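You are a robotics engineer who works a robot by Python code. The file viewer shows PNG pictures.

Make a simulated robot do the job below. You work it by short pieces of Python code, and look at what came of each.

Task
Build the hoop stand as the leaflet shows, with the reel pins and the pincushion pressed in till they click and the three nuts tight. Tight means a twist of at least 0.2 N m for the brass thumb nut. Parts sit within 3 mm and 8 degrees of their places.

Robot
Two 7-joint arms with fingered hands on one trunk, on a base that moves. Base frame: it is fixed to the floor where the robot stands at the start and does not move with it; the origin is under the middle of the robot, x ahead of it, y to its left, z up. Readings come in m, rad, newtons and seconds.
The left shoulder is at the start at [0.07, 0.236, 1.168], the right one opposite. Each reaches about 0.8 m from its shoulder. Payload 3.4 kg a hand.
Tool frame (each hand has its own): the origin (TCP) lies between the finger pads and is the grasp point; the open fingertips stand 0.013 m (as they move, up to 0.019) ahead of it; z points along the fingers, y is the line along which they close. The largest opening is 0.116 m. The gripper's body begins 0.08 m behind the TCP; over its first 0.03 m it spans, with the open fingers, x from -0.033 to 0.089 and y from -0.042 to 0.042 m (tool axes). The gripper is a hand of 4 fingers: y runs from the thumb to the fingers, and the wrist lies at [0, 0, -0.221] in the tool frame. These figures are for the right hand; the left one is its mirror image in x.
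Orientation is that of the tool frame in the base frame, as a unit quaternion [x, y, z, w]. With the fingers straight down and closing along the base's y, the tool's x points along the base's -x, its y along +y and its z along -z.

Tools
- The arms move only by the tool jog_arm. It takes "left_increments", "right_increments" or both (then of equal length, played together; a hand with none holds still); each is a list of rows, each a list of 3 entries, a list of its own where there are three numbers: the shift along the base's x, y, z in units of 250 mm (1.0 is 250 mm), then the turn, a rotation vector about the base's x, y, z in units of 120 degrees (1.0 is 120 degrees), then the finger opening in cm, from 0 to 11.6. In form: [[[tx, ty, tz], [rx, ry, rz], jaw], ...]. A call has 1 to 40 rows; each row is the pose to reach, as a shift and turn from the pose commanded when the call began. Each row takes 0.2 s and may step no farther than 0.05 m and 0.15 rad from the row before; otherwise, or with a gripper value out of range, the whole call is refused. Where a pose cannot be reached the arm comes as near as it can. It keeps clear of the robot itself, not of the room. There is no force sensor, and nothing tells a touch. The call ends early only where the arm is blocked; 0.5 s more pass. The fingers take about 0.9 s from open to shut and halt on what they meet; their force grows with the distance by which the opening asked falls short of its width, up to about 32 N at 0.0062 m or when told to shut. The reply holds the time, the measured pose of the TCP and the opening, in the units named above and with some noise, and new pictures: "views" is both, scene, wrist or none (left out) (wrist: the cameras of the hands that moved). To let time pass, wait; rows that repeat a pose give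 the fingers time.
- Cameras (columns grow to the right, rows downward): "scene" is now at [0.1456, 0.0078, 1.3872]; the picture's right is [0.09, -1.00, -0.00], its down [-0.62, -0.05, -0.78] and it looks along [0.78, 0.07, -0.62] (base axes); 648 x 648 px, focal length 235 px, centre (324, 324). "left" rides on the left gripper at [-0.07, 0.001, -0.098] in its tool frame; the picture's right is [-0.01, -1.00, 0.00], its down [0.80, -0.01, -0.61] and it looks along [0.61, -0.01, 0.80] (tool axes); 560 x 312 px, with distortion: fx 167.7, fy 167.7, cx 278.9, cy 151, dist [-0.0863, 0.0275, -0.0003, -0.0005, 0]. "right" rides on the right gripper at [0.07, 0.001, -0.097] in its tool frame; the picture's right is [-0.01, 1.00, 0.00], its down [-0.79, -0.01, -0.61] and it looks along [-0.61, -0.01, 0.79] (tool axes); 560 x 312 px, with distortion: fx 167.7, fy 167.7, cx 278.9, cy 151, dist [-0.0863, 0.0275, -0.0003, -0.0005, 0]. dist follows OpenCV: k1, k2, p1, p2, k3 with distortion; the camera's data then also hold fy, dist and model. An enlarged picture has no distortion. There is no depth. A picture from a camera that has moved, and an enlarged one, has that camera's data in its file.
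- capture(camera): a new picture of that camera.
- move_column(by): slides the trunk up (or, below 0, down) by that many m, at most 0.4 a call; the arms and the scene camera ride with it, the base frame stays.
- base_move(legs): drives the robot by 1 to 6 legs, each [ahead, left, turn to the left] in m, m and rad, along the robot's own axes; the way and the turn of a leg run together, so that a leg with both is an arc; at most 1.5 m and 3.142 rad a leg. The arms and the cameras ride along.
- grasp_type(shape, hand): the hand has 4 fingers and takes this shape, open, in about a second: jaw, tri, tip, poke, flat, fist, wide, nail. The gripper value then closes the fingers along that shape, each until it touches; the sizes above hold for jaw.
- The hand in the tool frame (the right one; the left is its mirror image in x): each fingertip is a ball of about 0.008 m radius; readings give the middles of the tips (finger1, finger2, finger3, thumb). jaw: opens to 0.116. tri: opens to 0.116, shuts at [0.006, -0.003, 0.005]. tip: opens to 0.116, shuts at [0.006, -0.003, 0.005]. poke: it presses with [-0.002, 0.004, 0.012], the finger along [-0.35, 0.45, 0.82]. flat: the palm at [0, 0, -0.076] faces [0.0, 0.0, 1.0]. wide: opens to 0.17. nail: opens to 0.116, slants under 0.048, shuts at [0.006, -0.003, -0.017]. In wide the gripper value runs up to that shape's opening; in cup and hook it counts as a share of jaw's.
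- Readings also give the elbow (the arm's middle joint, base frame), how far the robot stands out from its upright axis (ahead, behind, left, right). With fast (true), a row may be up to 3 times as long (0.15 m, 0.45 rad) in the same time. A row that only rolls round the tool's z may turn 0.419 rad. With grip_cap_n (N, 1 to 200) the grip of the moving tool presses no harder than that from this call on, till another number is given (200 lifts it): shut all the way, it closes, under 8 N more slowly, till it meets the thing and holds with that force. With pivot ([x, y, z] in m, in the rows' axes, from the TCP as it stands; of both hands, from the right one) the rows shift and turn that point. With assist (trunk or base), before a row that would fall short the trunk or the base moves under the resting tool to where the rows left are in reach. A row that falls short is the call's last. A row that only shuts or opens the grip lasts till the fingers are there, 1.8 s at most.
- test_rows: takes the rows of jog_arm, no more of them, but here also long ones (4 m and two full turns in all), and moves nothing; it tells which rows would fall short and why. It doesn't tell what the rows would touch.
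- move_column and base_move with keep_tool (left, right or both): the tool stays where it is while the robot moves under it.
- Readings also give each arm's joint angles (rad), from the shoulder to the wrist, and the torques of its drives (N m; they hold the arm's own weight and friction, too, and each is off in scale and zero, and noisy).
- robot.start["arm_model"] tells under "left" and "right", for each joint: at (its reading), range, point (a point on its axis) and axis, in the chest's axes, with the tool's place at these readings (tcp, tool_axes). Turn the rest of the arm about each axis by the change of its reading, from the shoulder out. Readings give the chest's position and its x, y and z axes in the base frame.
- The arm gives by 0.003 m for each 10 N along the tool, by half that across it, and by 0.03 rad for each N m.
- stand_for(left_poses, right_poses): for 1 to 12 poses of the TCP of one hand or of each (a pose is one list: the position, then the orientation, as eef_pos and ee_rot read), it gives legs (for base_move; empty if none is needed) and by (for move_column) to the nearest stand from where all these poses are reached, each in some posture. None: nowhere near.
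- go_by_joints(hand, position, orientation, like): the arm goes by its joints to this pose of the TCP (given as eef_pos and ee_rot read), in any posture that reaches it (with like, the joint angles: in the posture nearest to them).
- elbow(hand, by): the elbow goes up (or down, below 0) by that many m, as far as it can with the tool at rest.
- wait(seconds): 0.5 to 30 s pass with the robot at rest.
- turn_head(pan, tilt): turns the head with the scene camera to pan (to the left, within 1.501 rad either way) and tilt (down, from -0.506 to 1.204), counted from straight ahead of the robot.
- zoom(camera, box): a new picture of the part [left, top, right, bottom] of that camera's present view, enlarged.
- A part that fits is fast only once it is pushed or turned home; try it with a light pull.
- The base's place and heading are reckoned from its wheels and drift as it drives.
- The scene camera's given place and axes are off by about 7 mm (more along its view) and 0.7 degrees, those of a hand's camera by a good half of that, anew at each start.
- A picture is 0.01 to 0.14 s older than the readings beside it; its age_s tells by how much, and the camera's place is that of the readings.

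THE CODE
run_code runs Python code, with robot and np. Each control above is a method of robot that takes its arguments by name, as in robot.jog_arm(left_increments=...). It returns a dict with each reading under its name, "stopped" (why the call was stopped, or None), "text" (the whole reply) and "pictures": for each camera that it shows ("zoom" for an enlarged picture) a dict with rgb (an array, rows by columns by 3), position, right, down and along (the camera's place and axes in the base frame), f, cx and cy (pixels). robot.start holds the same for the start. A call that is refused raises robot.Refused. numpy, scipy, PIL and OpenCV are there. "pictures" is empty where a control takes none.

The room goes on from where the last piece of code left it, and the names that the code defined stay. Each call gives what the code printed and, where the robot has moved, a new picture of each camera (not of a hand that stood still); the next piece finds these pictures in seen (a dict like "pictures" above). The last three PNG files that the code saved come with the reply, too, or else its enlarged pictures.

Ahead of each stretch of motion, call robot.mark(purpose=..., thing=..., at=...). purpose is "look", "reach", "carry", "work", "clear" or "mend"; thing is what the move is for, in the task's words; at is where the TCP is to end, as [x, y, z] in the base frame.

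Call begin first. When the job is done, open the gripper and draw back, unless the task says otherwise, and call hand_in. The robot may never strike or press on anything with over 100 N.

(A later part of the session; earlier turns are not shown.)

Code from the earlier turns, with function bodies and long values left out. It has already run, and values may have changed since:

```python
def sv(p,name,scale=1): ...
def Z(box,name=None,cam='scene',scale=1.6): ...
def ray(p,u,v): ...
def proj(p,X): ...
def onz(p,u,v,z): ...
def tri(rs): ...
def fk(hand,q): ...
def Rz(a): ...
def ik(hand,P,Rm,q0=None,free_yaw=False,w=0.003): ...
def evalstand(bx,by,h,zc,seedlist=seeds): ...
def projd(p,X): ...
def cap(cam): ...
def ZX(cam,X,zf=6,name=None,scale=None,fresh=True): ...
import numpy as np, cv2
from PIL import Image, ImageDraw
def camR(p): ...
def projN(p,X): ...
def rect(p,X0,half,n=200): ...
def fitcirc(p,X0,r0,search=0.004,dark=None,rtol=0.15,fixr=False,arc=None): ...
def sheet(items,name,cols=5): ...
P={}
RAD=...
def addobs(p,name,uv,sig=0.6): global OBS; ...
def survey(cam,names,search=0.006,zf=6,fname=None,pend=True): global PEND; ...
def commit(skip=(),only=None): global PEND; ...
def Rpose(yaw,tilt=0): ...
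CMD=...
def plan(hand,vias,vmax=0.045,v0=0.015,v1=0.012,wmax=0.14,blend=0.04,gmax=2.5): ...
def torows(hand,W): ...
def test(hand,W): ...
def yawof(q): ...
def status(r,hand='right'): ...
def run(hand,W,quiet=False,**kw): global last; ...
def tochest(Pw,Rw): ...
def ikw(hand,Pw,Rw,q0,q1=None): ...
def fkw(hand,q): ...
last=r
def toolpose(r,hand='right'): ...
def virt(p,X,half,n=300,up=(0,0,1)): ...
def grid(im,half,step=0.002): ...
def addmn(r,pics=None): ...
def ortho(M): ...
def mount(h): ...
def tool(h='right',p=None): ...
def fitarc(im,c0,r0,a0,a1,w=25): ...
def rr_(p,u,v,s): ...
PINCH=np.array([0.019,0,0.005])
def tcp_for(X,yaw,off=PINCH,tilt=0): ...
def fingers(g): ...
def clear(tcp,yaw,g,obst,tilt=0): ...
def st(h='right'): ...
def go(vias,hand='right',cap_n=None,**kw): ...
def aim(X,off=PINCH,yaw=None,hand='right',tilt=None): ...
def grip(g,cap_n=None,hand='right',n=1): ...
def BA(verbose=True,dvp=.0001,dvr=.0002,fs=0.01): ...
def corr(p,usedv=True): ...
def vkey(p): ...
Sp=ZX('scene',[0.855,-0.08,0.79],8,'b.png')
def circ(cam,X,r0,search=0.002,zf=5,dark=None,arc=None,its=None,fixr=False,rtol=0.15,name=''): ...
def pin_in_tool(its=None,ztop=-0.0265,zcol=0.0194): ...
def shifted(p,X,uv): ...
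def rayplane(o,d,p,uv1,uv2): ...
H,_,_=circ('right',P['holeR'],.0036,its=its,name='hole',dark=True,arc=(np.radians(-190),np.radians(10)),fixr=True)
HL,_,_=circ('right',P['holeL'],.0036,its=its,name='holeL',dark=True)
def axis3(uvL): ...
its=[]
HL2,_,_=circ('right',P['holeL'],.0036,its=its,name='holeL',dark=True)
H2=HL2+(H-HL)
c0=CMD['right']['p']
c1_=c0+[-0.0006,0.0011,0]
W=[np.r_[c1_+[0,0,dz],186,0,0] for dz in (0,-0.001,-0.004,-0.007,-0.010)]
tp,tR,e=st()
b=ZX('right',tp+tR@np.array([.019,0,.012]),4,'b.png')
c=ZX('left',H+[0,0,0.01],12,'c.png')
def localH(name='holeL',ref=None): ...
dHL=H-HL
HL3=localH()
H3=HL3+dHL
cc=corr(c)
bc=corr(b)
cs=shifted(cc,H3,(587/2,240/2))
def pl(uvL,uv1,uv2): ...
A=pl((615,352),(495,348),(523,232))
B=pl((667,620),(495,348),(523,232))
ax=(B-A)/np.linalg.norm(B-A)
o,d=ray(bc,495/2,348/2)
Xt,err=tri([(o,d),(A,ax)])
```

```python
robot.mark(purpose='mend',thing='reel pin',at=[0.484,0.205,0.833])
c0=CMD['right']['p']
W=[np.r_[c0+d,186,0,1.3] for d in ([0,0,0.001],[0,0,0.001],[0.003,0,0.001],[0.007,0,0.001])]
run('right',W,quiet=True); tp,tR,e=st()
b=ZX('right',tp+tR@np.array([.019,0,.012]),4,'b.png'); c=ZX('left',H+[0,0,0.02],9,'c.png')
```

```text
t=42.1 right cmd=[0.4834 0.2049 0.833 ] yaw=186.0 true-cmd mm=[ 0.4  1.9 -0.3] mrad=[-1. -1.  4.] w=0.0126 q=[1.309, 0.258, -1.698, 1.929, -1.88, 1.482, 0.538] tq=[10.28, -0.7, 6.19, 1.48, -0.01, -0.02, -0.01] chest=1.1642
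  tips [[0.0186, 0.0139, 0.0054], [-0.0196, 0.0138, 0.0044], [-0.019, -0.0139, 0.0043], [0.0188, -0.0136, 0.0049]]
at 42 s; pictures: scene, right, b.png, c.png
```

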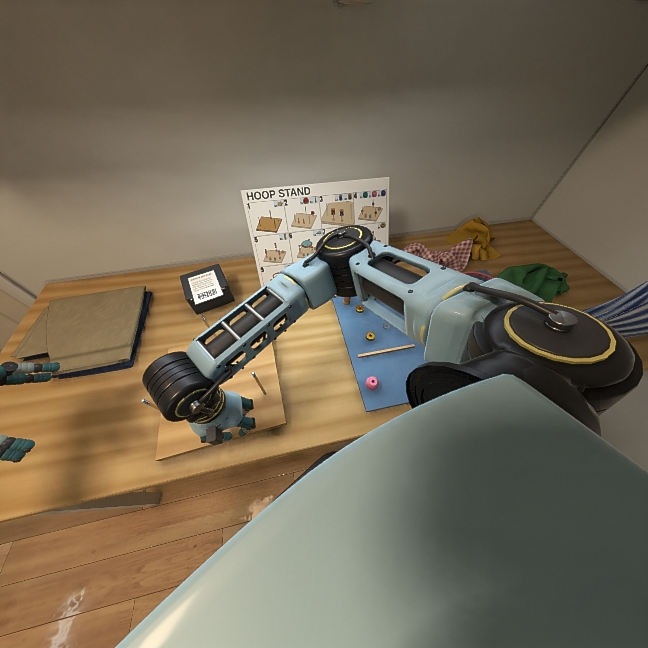

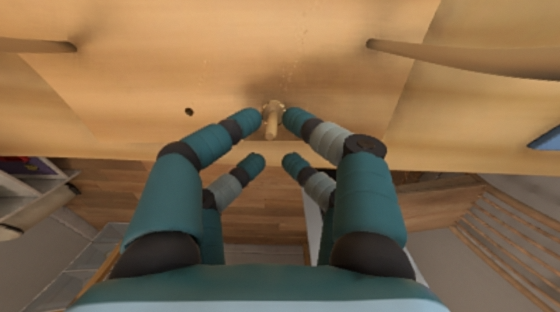

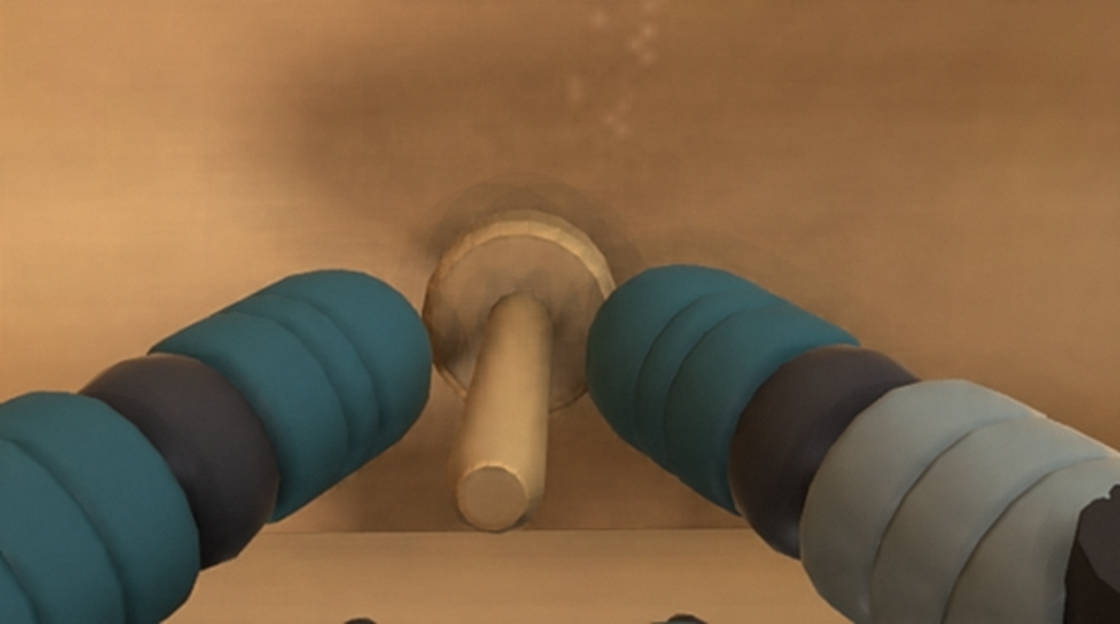

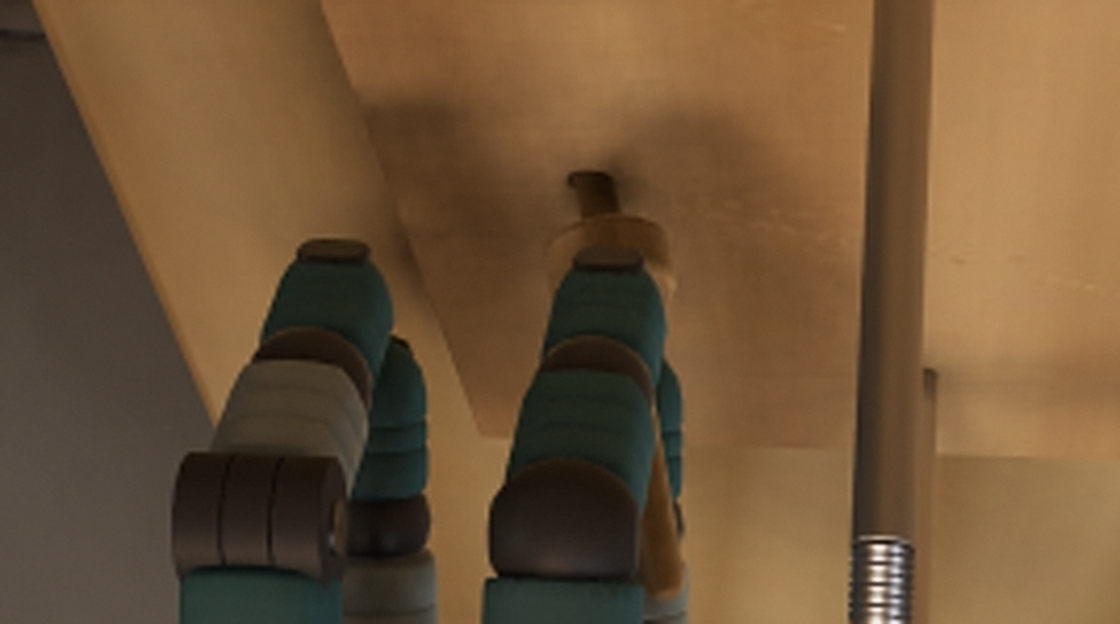

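```python
c0=CMD['right']['p']+[0.0018,-0.0003,0]
W=[np.r_[c0,186,0,1.3],np.r_[c0,186,0,0]]+[np.r_[c0+d,186,0,0] for d in ([-0.002,0,0],[-0.005,-0.0003,-0.0005],[-0.0077,-0.0006,-0.0015])]
run('right',W,quiet=True,grip_cap_n=4); tp,tR,e=st()
b=ZX('right',tp+tR@np.array([.019,0,.012]),4,'b.png'); c=ZX('left',H+[0,0,0.02],9,'c.png')
```

```text
t=43.7 right cmd=[0.4775 0.204  0.8315] yaw=186.0 true-cmd mm=[-0.7  1.6  0.4] mrad=[-1. -4.  5.] w=0.0002 q=[1.306, 0.25, -1.702, 1.937, -1.887, 1.484, 0.555] tq=[8.57, -1.52, 5.37, 1.64, 0.01, -0.1, 0.06] chest=1.1643
  tips [[0.0187, 0.0087, 0.0049], [-0.0187, 0.0057, 0.0038], [-0.0186, -0.0065, 0.0036], [0.0188, -0.0078, 0.0051]]
at 44 s; pictures: scene, right, b.png, c.png
```

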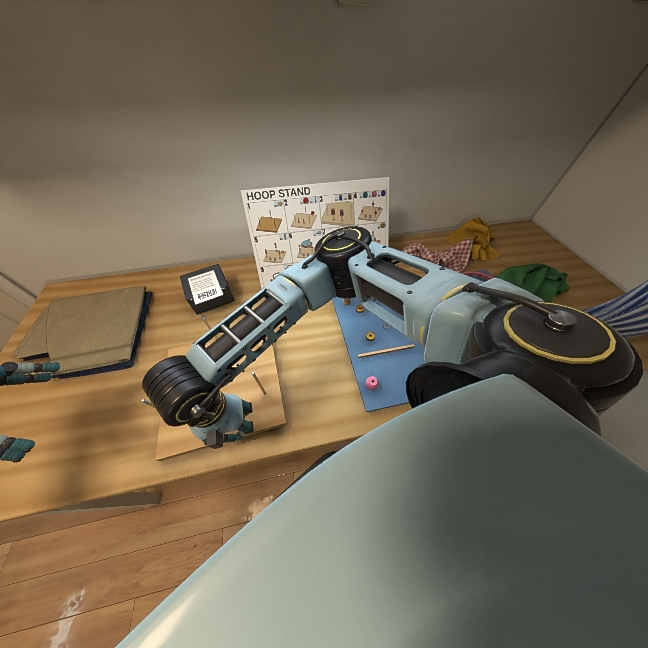

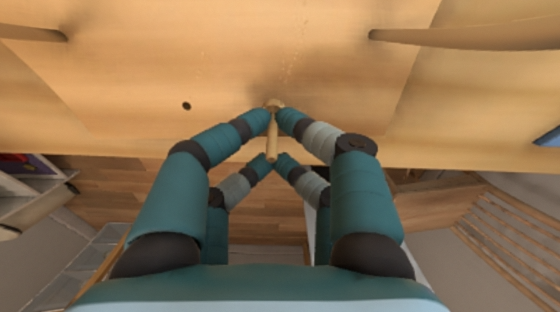

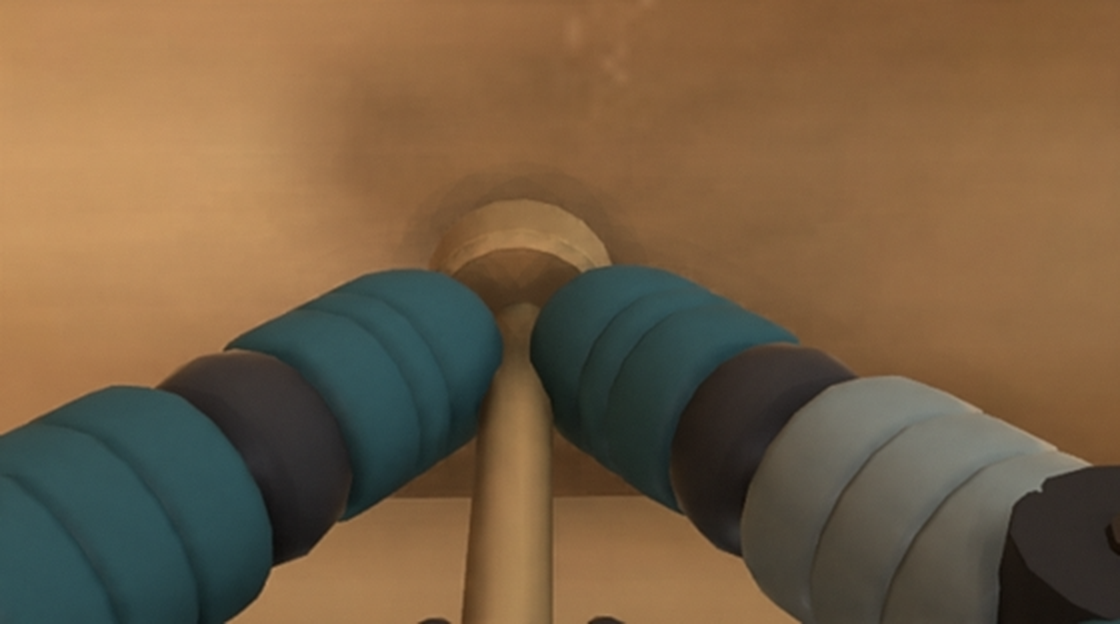

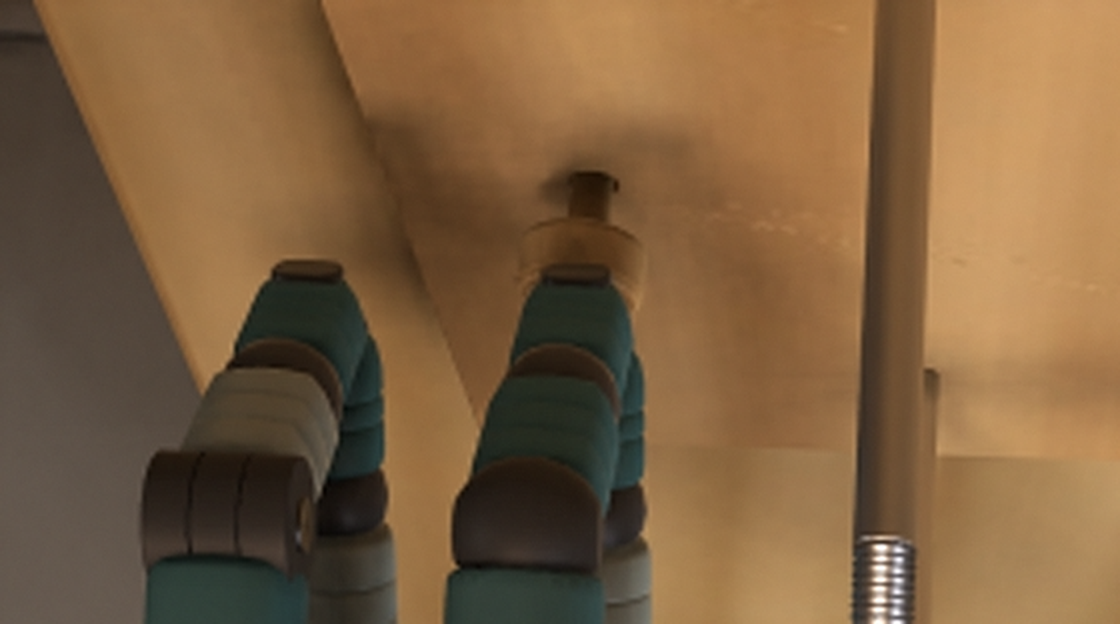

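```python
b2=ZX('right',tp+tR@np.array([.019,0,-.012]),2.5,'a.png'); c2=ZX('left',H+[0,0,0.03],6,'b.png')
HL3=localH(); H3=HL3+dHL; print(H3,'pinch',tp+tR@PINCH)
s3=ZX('scene',H+[0,0,0.02],9,'c.png')
```

```text
holeL [0.4879 0.2768 0.7999] r 3.61 [0.02 1.  ]
[0.4952 0.2072 0.7999] pinch [0.4957 0.2077 0.8269]
at 44 s; pictures: a.png, b.png, c.png
```

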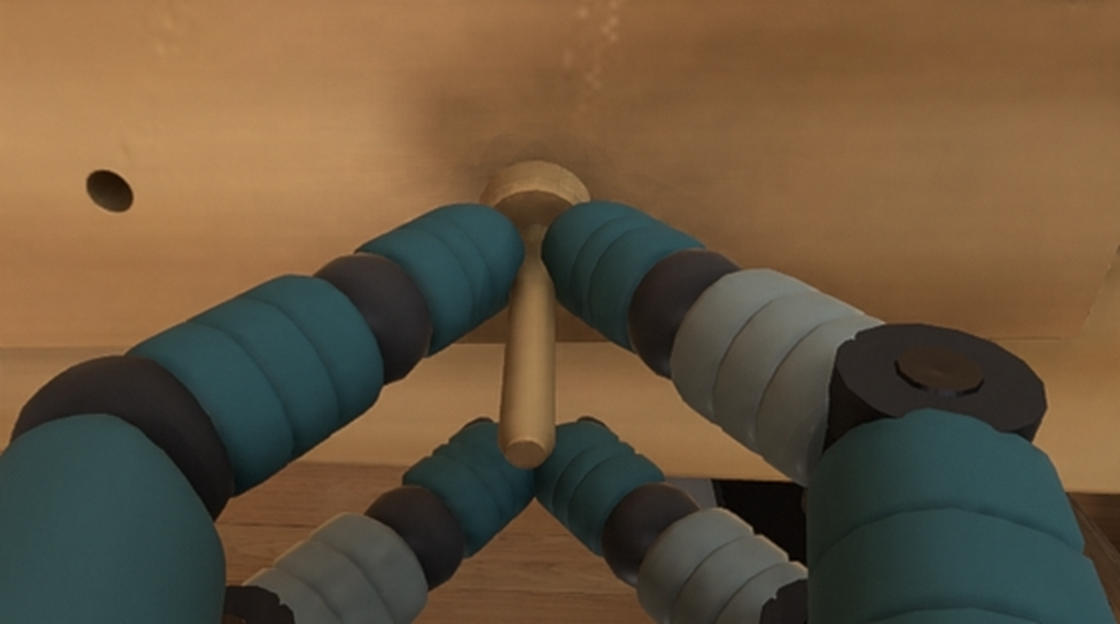

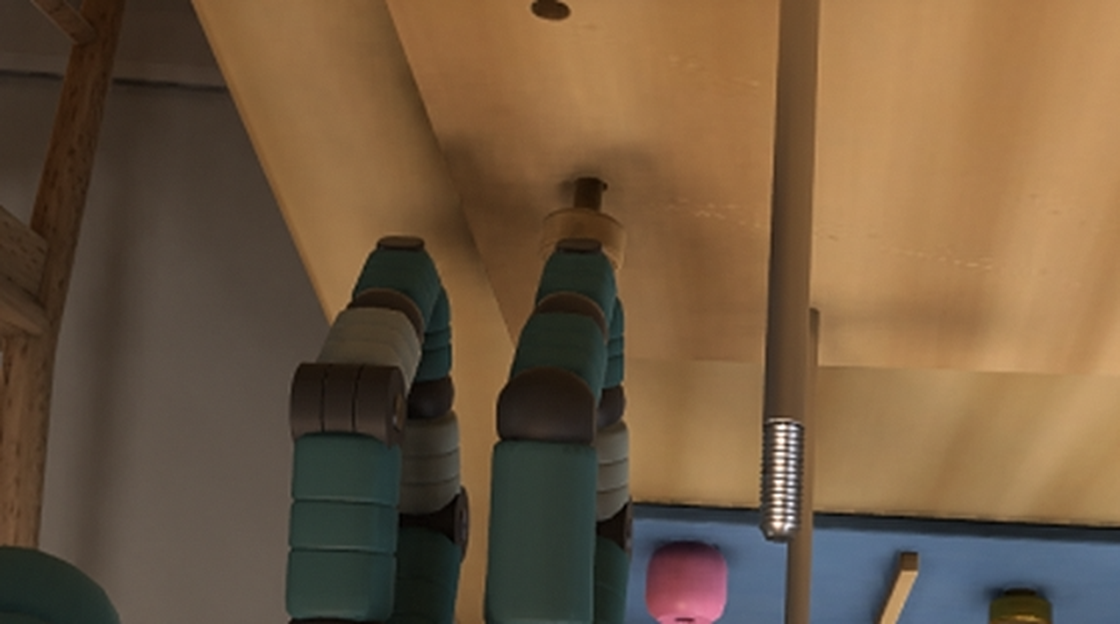

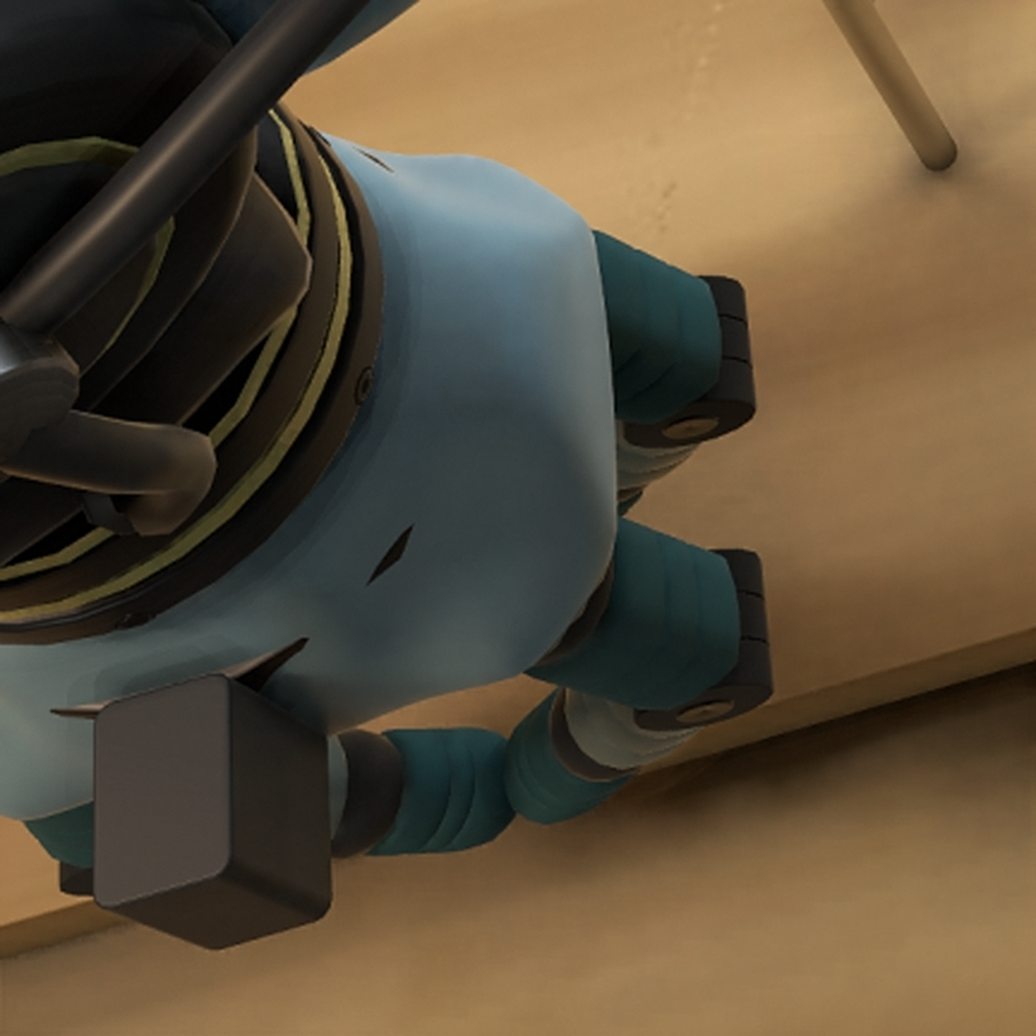

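```python
bc=corr(b2); cc=corr(c2)
for zt in (0.861,0.863,0.865): print(zt,(onz(bc,525.5/2,453/2,zt)-H3)*1000)
cs=shifted(cc,H3,(591/2,184/2))
n=np.array([0,1.,0])
for nm,uv in (('peg',(588,200)),('colbot near',(585,208)),('col L',(540,240)),('col R',(627,243))):
    o,d=ray(cs,uv[0]/2,uv[1]/2); yy=H3[1]+(0.0087 if 'near' in nm else 0); X=o+d*(yy-o[1])/d[1]; print(nm,((X-H3)*1000).round(1))
```

```text
0.861 [-5.6584 -0.426  61.1351]
0.863 [-3.9865 -0.3562 63.1351]
0.865 [-2.3147 -0.2864 65.1351]
peg [-0.4  0.   3.9]
colbot near [-0.6  8.7 10.2]
col L [-9.9  0.  14.4]
col R [ 8.5  0.  13.4]
at 44 s; pictures: none, as the robot has not moved
```

```python
robot.mark(purpose='work',thing='reel pin',at=[0.477,0.204,0.816])
def force(r0,r1,hand='right'):
    q=np.array(r1[hand+'_joint angles']); J=np.zeros((3,7)); p0=fkw(hand,q)[0]
    for i in range(7):
        dq=q.copy();dq[i]+=1e-5; J[:,i]=(fkw(hand,dq)[0]-p0)/1e-5
    dt=np.array(r1[hand+'_joint torques'])-np.array(r0[hand+'_joint torques']); w=1/np.array([.5,.5,.4,.3,.1,.1,.1])
    return np.linalg.lstsq(J.T*w[:,None],dt*w,rcond=None)[0].round(1)
r0=last; c0=CMD['right']['p']
W=[np.r_[c0+[-0.0004,-0.0003,dz],186,0,0] for dz in (-0.003,-0.007,-0.011,-0.015)]
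run('right',W,quiet=True,grip_cap_n=8); tp,tR,e=st(); print('F',force(r0,last))
b=ZX('right',tp+tR@np.array([.019,0,-.005]),2.5,'b.png'); c=ZX('left',H+[0,0,0.02],9,'c.png')
```

```text
t=44.8 right cmd=[0.4771 0.2037 0.8165] yaw=186.0 true-cmd mm=[-0.2  1.7  3.6] mrad=[ 1. -9.  4.] w=0.0001 q=[1.292, 0.244, -1.723, 1.92, -1.913, 1.468, 0.555] tq=[6.55, -1.86, 2.43, 0.98, 0.2, -0.55, 0.02] chest=1.1645
  tips [[0.0187, 0.0087, 0.0049], [-0.0187, 0.0057, 0.0038], [-0.0194, -0.0059, 0.004], [0.0186, -0.007, 0.004]]
F [-1.6  1.1 -9.7]
at 45 s; pictures: scene, right, b.png, c.png
```

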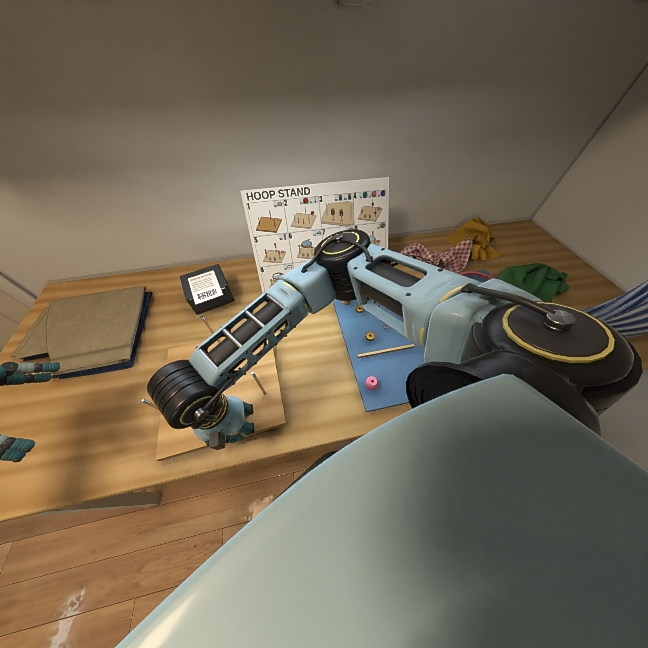

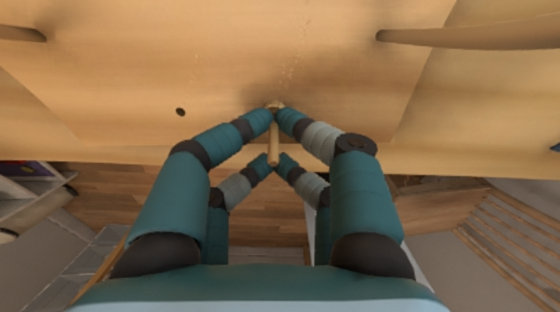

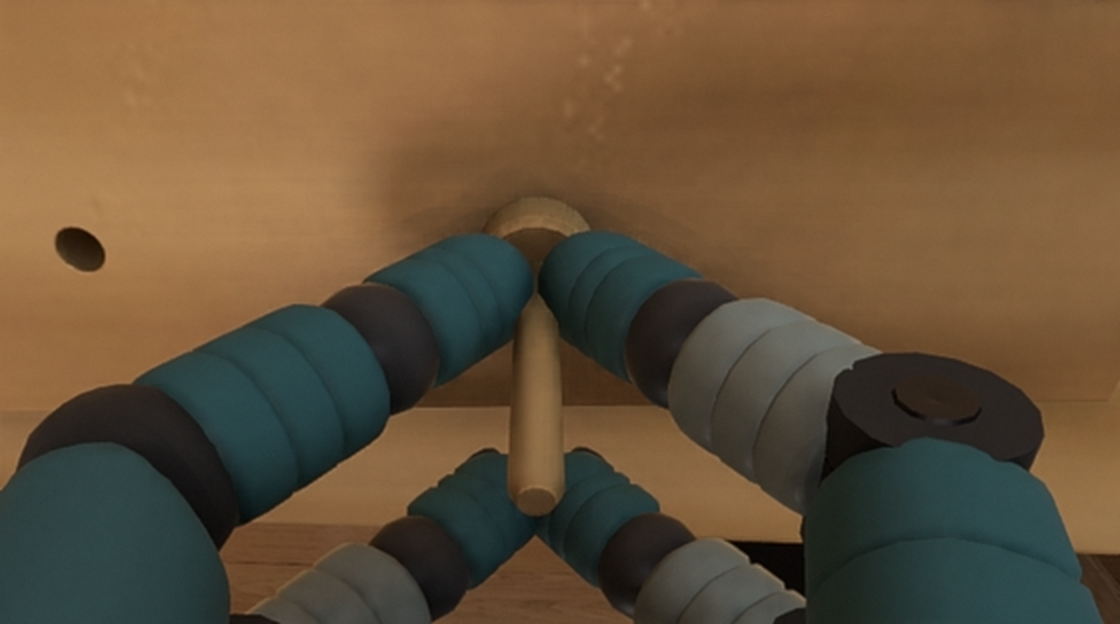

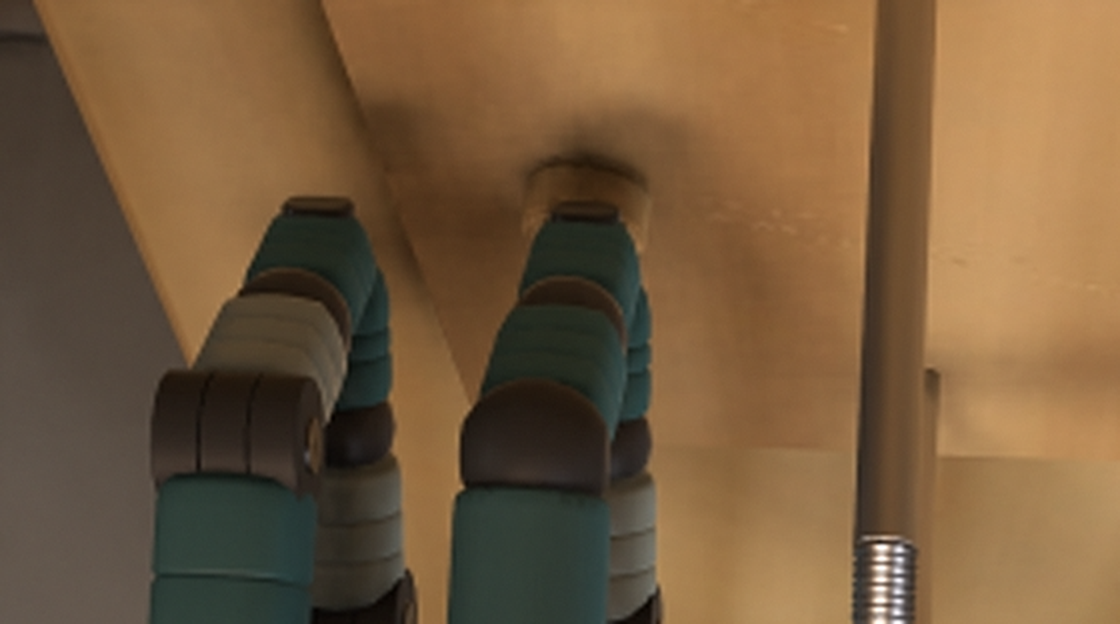

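```python
c0=CMD['right']['p']
W=[np.r_[c0+[0,0,dz],186,0,0] for dz in (-0.003,-0.006)]
run('right',W,quiet=True); tp,tR,e=st(); print('F',force(r0,last))
b=ZX('right',tp+tR@np.array([.019,0,-.005]),2.5,'b.png'); c=ZX('left',H+[0,0,0.02],9,'c.png')
```

```text
t=45.5 right cmd=[0.4771 0.2037 0.8105] yaw=186.0 true-cmd mm=[ 2.1  1.3 10.6] mrad=[  3. -15.   3.] w=0.0011 q=[1.29, 0.243, -1.726, 1.918, -1.922, 1.466, 0.559] tq=[2.29, -1.68, -1.72, 0.16, 0.78, -1.06, 0.03] chest=1.1654
  tips [[0.0191, 0.0096, 0.004], [-0.0187, 0.0057, 0.0038], [-0.0194, -0.0059, 0.004], [0.0186, -0.007, 0.004]]
F [ -4.5   1.6 -24.2]
at 46 s; pictures: scene, b.png, c.png
```

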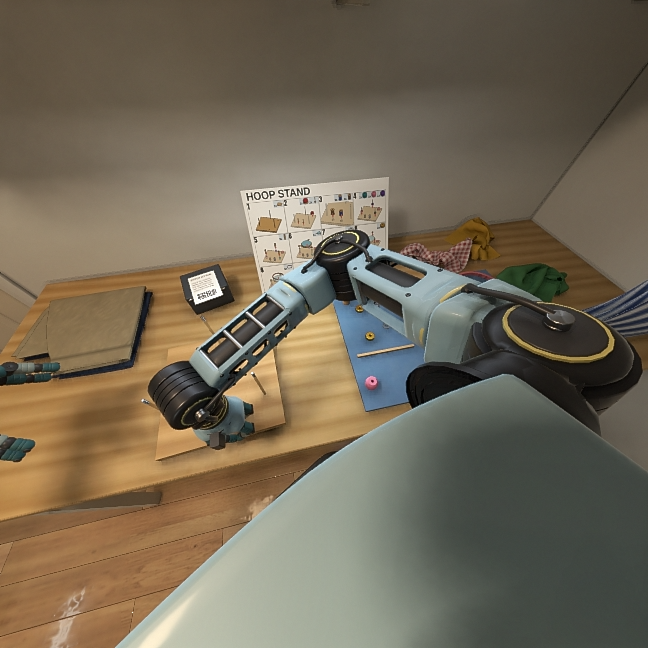

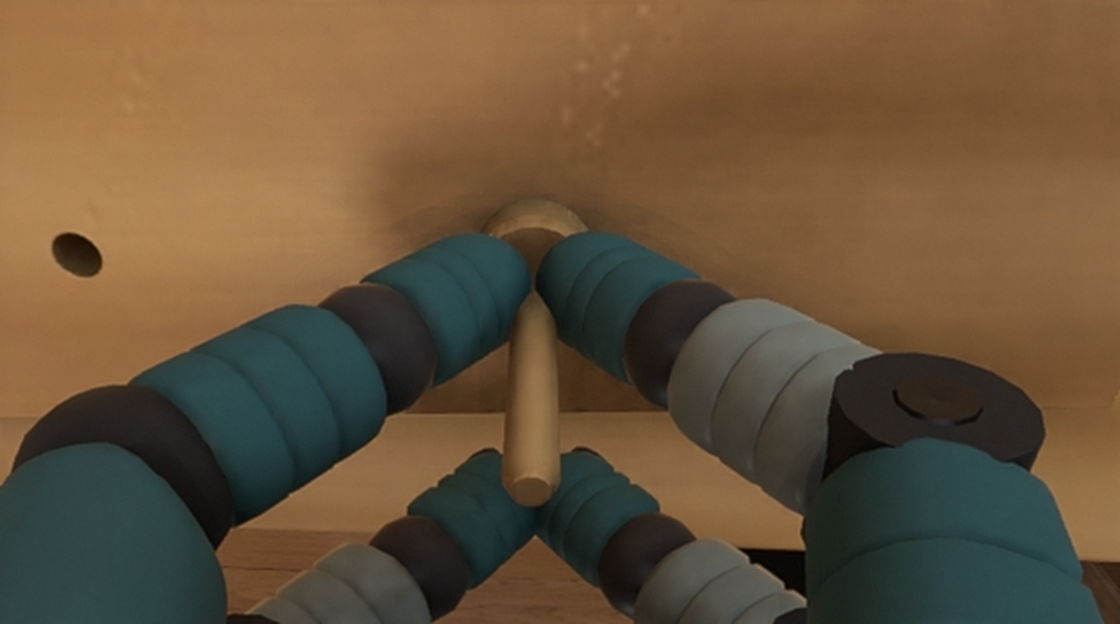

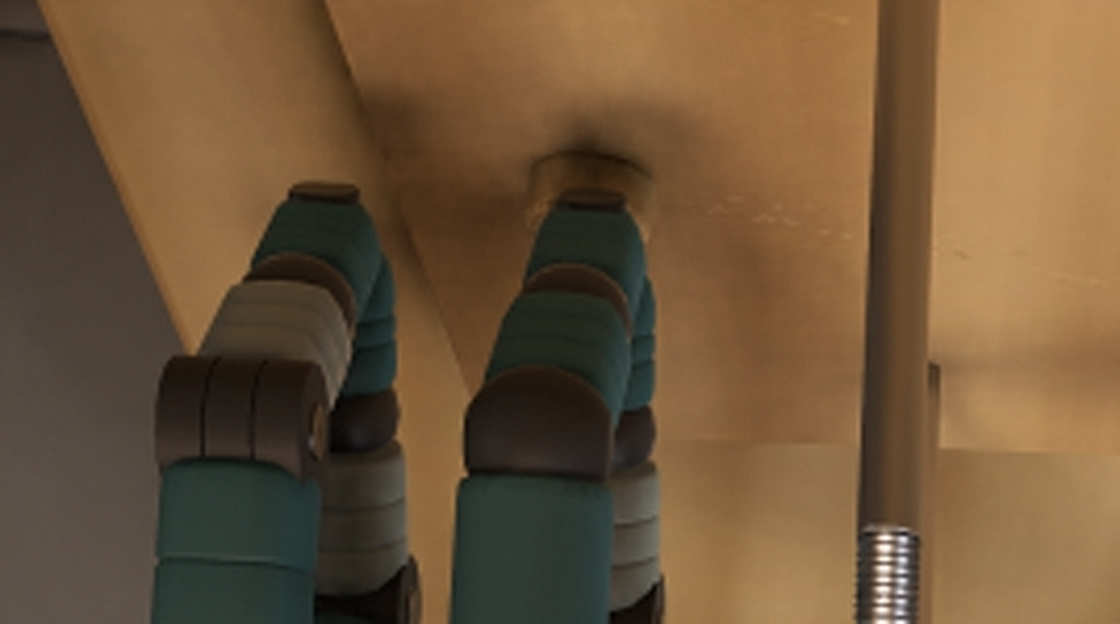

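```python
def leftref(refs=('holeL','holeC'),its=None):
    """left camera's correction from holes of the board: returns a function that corrects a picture"""
    ds=[]
    for n in refs:
        zz=corr(ZX('left',P[n],6),False); C,rr,q,im=fitcirc(zz,P[n],RAD[n],.004,True)
        if its is not None: its.append((n,im))
        o=zz['position']; d=(C-o)/np.linalg.norm(C-o); foot=o+d*((P[n]-o)@d); ds.append(P[n]-foot); print(n,(ds[-1]*1000).round(2),np.round(q,2))
    dd=np.mean(ds,0)
    def f(p):
        q=corr(p,False); q['position']=q['position']+dd; return q
    return f
P['holeR']=P['holeL']+dHL
def overlay(pc,curves,name,crop=None,scale=4):
    im=Image.fromarray(np.asarray(pc['rgb']).astype(np.uint8)); 
    im=im.point(lambda v:int(255*(v/255)**0.7))
    uv0=projN(pc,np.mean(np.concatenate(curves),0)); w=crop or 70
    box=[int(uv0[0]-w),int(uv0[1]-w*0.75),int(uv0[0]+w),int(uv0[1]+w*0.75)]
    im=im.crop(box).resize(((box[2]-box[0])*scale,(box[3]-box[1])*scale),Image.BICUBIC); D=ImageDraw.Draw(im)
    for cv in curves:
        for u,v in (projN(pc,cv)-box[:2])*scale: D.ellipse([u-1,v-1,u+1,v+1],fill=(0,255,0))
    im.save(name)
def ring(X,r,n=36): th=np.linspace(0,2*np.pi,n,endpoint=False); return np.array(X)+np.c_[r*np.cos(th),r*np.sin(th),0*th]
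fL=leftref(('holeL',)); c=ZX('left',H+[0,0,0.005],9)
overlay(fL(c),[ring(P['holeR'],.009)],'a.png',crop=60,scale=8)
```

```text
holeL [ 0.79 -0.49  0.73] [0.05 1.  ]
at 46 s; pictures: a.png
```

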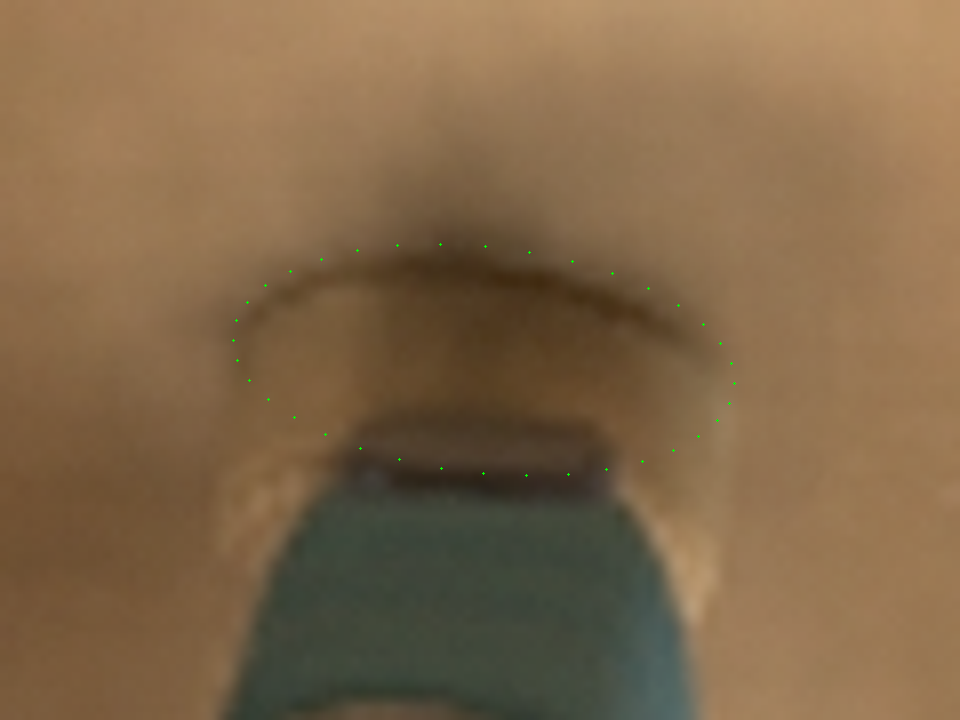

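```python
c0=CMD['right']['p']
W=[np.r_[c0+d,186,0,0] for d in ([0,0,0.006],[-0.001,0,0.012],[-0.001,0,0.016],[-0.001,0,0.019])]
run('right',W,quiet=True,grip_cap_n=4); tp,tR,e=st(); print('F',force(r0,last))
b=ZX('right',tp+tR@np.array([.019,0,-.005]),2.5,'b.png'); fL=leftref(('holeL',)); c=ZX('left',H+[0,0,0.005],9)
overlay(fL(c),[ring(P['holeR'],.009)],'a.png',crop=60,scale=8)
```

```text
t=46.9 right cmd=[0.4761 0.2037 0.8295] yaw=186.0 true-cmd mm=[ 1.3  0.6 -2.1] mrad=[0. 0. 5.] w=0.0 q=[1.3, 0.25, -1.707, 1.937, -1.894, 1.48, 0.559] tq=[9.94, -2.44, 7.08, 2.7, 0.4, -0.16, -0.01] chest=1.1634
  tips [[0.019, 0.0084, 0.0053], [-0.0187, 0.0057, 0.0038], [-0.0189, -0.0068, 0.0037], [0.0192, -0.0083, 0.0046]]
F [-1.4 -0.9  6.8]
holeL [ 1.1   0.1  -0.27] [0.04 1.  ]
at 47 s; pictures: scene, right, b.png, a.png
```

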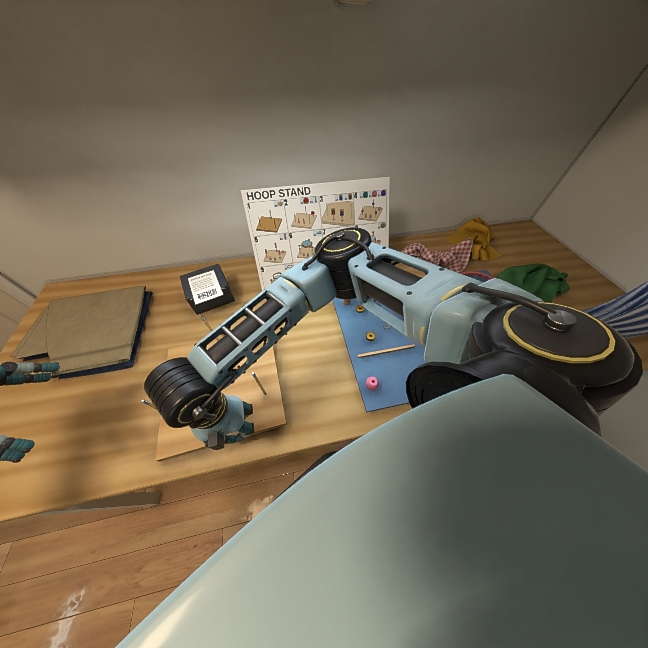

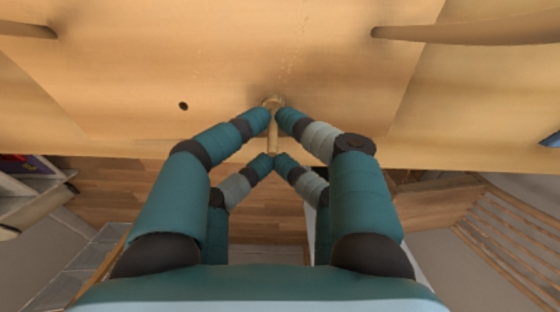

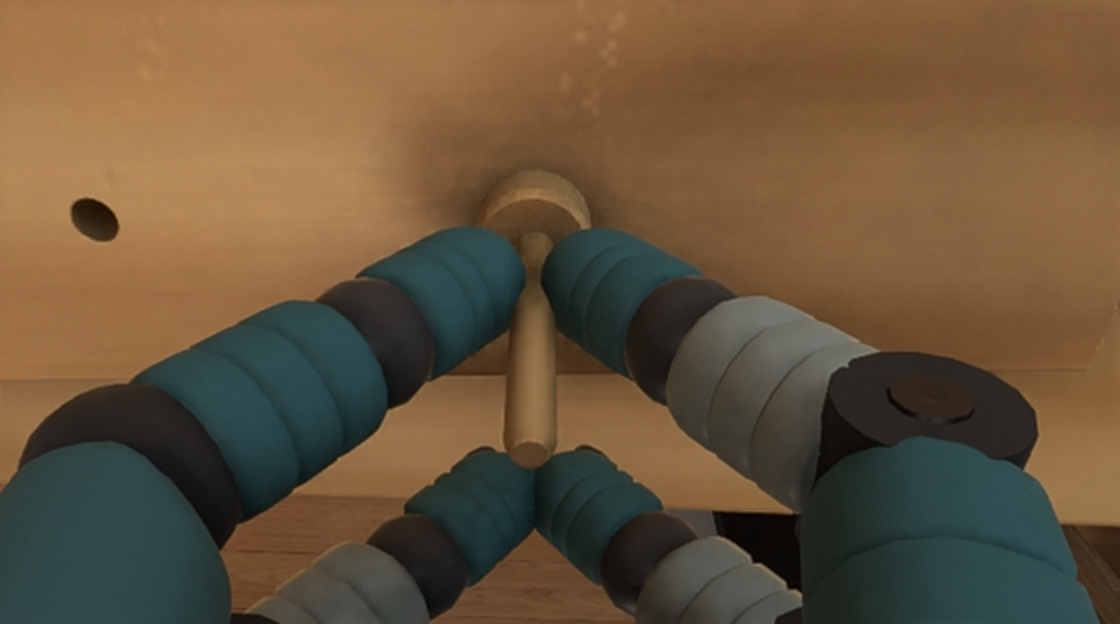

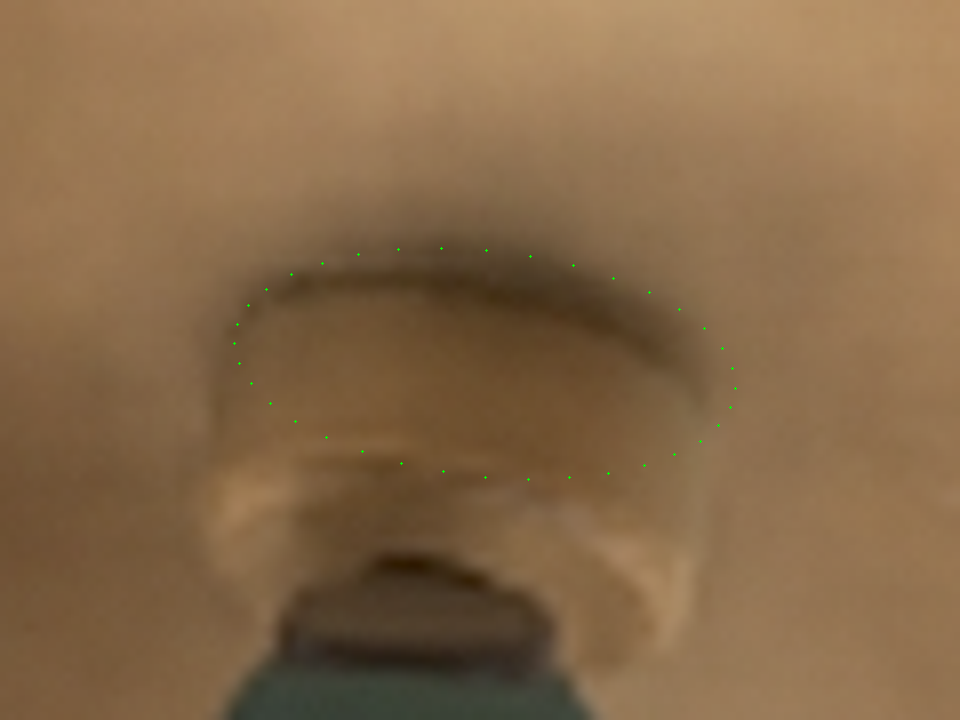

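```python
Spc=corr(Sp)
e1,e2=onz(Spc,0,508/1.6,.783),onz(Spc,800/1.6,405/1.6,.783); print('leaflet foot',e1,e2)
print('mat corner',onz(Spc,481/1.6,517/1.6,.789),onz(Spc,630/1.6,1030/1.6,.789),onz(Spc,1030/1.6,431/1.6,.789))
top=onz(Spc,356/1.6,502/1.6,.786); peg=onz(Spc,576/1.6,546/1.6,.8025); print(top,peg,np.linalg.norm(top-peg),np.degrees(np.arctan2(*(top-peg)[[1,0]])))
dirp=(top-peg)/np.linalg.norm(top-peg); colc=peg+dirp*0.0172; print('collar',colc)
yawp=float(np.degrees(np.arctan2(dirp[1],dirp[0])))
def leafclear(tcp,yaw,g,tilt=0):
    F=fingers(g); W=tcp+F[:,:3]@Rpose(yaw,tilt).T
    xl=e1[0]+(e2[0]-e1[0])*(W[:,1]-e1[1])/(e2[1]-e1[1])+0.40*(W[:,2]-.783)
    return float(((xl-W[:,0])*0.928-F[:,3]).min()*1000)
tcp=tcp_for(colc,yawp); print(leafclear(tcp,yawp,.026),clear(tcp,yawp,.026,{'sp1':(.804,-.108,.012,.859)}))
hv=tcp_for(colc+[0,0,0.03],yawp); c0=CMD['right']['p']
W=plan('right',[dict(p=c0+[0,0,0.004],g=1.6),dict(p=[c0[0],c0[1],0.96],blend=0.05),dict(p=[0.66,0.08,0.975],yaw=120,g=2.6,blend=0.1),dict(p=[hv[0]-0.005,hv[1],0.93],yaw=yawp,blend=0.05),dict(p=hv)],v0=0.01,v1=0.008,wmax=0.148,gmax=0.8)
print(len(W)); test('right',W)
```

```text
leaflet foot [0.8802 0.0531 0.783 ] [ 0.8815 -0.158   0.783 ]
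mat corner [ 0.851 -0.067  0.789] [ 0.6934 -0.0721  0.789 ] [ 0.8568 -0.2124  0.789 ]
[ 0.8642 -0.0369  0.786 ] [ 0.8255 -0.0858  0.8025] 0.06443229309786877 51.62187897846438
collar [ 0.8358 -0.0727  0.7981]
0.5452312758404687 {'sp1': 29.7}
25
every row is in reach
right fingertips at the last pose, as now bent (base frame): [[0.829, -0.067, 0.828], [0.855, -0.039, 0.829], [0.865, -0.047, 0.829], [0.842, -0.078, 0.828]]
at 47 s; pictures: scene
```

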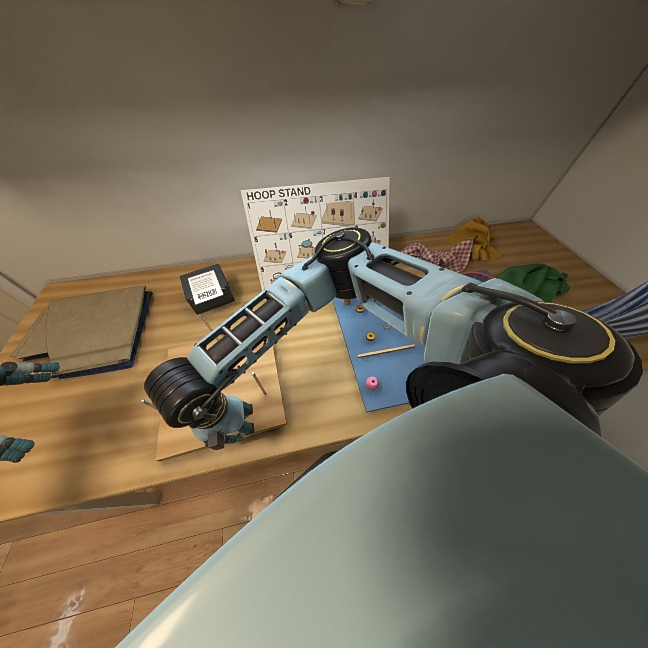

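```python
tcp=tcp_for(colc,yawp,tilt=-10); print(leafclear(tcp,yawp,.024,-10),clear(tcp,yawp,.024,{'sp1':(.804,-.108,.012,.859)},-10))
robot.mark(purpose='clear',thing='reel pin',at=[float(c0[0]),float(c0[1]),0.96])
hv=tcp_for(colc+[0,0,0.025],yawp,tilt=-10)
tp,tR,e=grip(1.6)
robot.mark(purpose='mend',thing='fallen reel pin',at=[float(x) for x in tcp])
W=plan('right',[dict(p=[c0[0],c0[1],0.96],blend=0.05),dict(p=[0.66,0.08,0.975],yaw=120,g=2.4,blend=0.1),dict(p=[hv[0]-0.012,hv[1]-0.005,0.93],yaw=yawp,tilt=-10,blend=0.05),dict(p=hv)],v0=0.015,v1=0.008,wmax=0.145)
run('right',W,quiet=True); tp,tR,e=st()
b=ZX('right',colc+dirp*0.012,3.5,'a.png'); c=ZX('left',colc+[0,0,0.015],8,'b.png'); s3=ZX('scene',colc+[0,0,0.03],7,'c.png')
```

```text
4.755143515778117 {'sp1': 23.1}
t=48.1 right cmd=[0.4761 0.2037 0.8295] yaw=186.0 true-cmd mm=[0.3 0.5 0.3] mrad=[-1. -2.  3.] w=0.0182 q=[1.3, 0.25, -1.705, 1.939, -1.892, 1.482, 0.56] tq=[9.57, -1.16, 5.86, 1.52, -0.02, -0.02, 0.02] chest=1.1655
  tips [[0.019, 0.0155, 0.0045], [-0.0186, 0.0158, 0.004], [-0.0198, -0.0165, 0.0043], [0.0183, -0.0171, 0.0039]]
t=54.3 right cmd=[ 0.8469 -0.0587  0.8313] yaw=51.6 true-cmd mm=[-0.5  1.6  0.5] mrad=[-3.  0.  6.] w=0.0247 q=[1.189, 1.21, -1.438, 1.587, -1.714, 1.175, 1.567] tq=[9.52, 2.26, 6.69, 0.38, 0.04, -0.09, 0.01] chest=1.1636
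  tips [[0.019, 0.0195, 0.0043], [-0.0198, 0.0198, 0.0043], [-0.0193, -0.0202, 0.0037], [0.0189, -0.0197, 0.0037]]
at 54 s; pictures: scene, right, a.png, b.png, c.png
```

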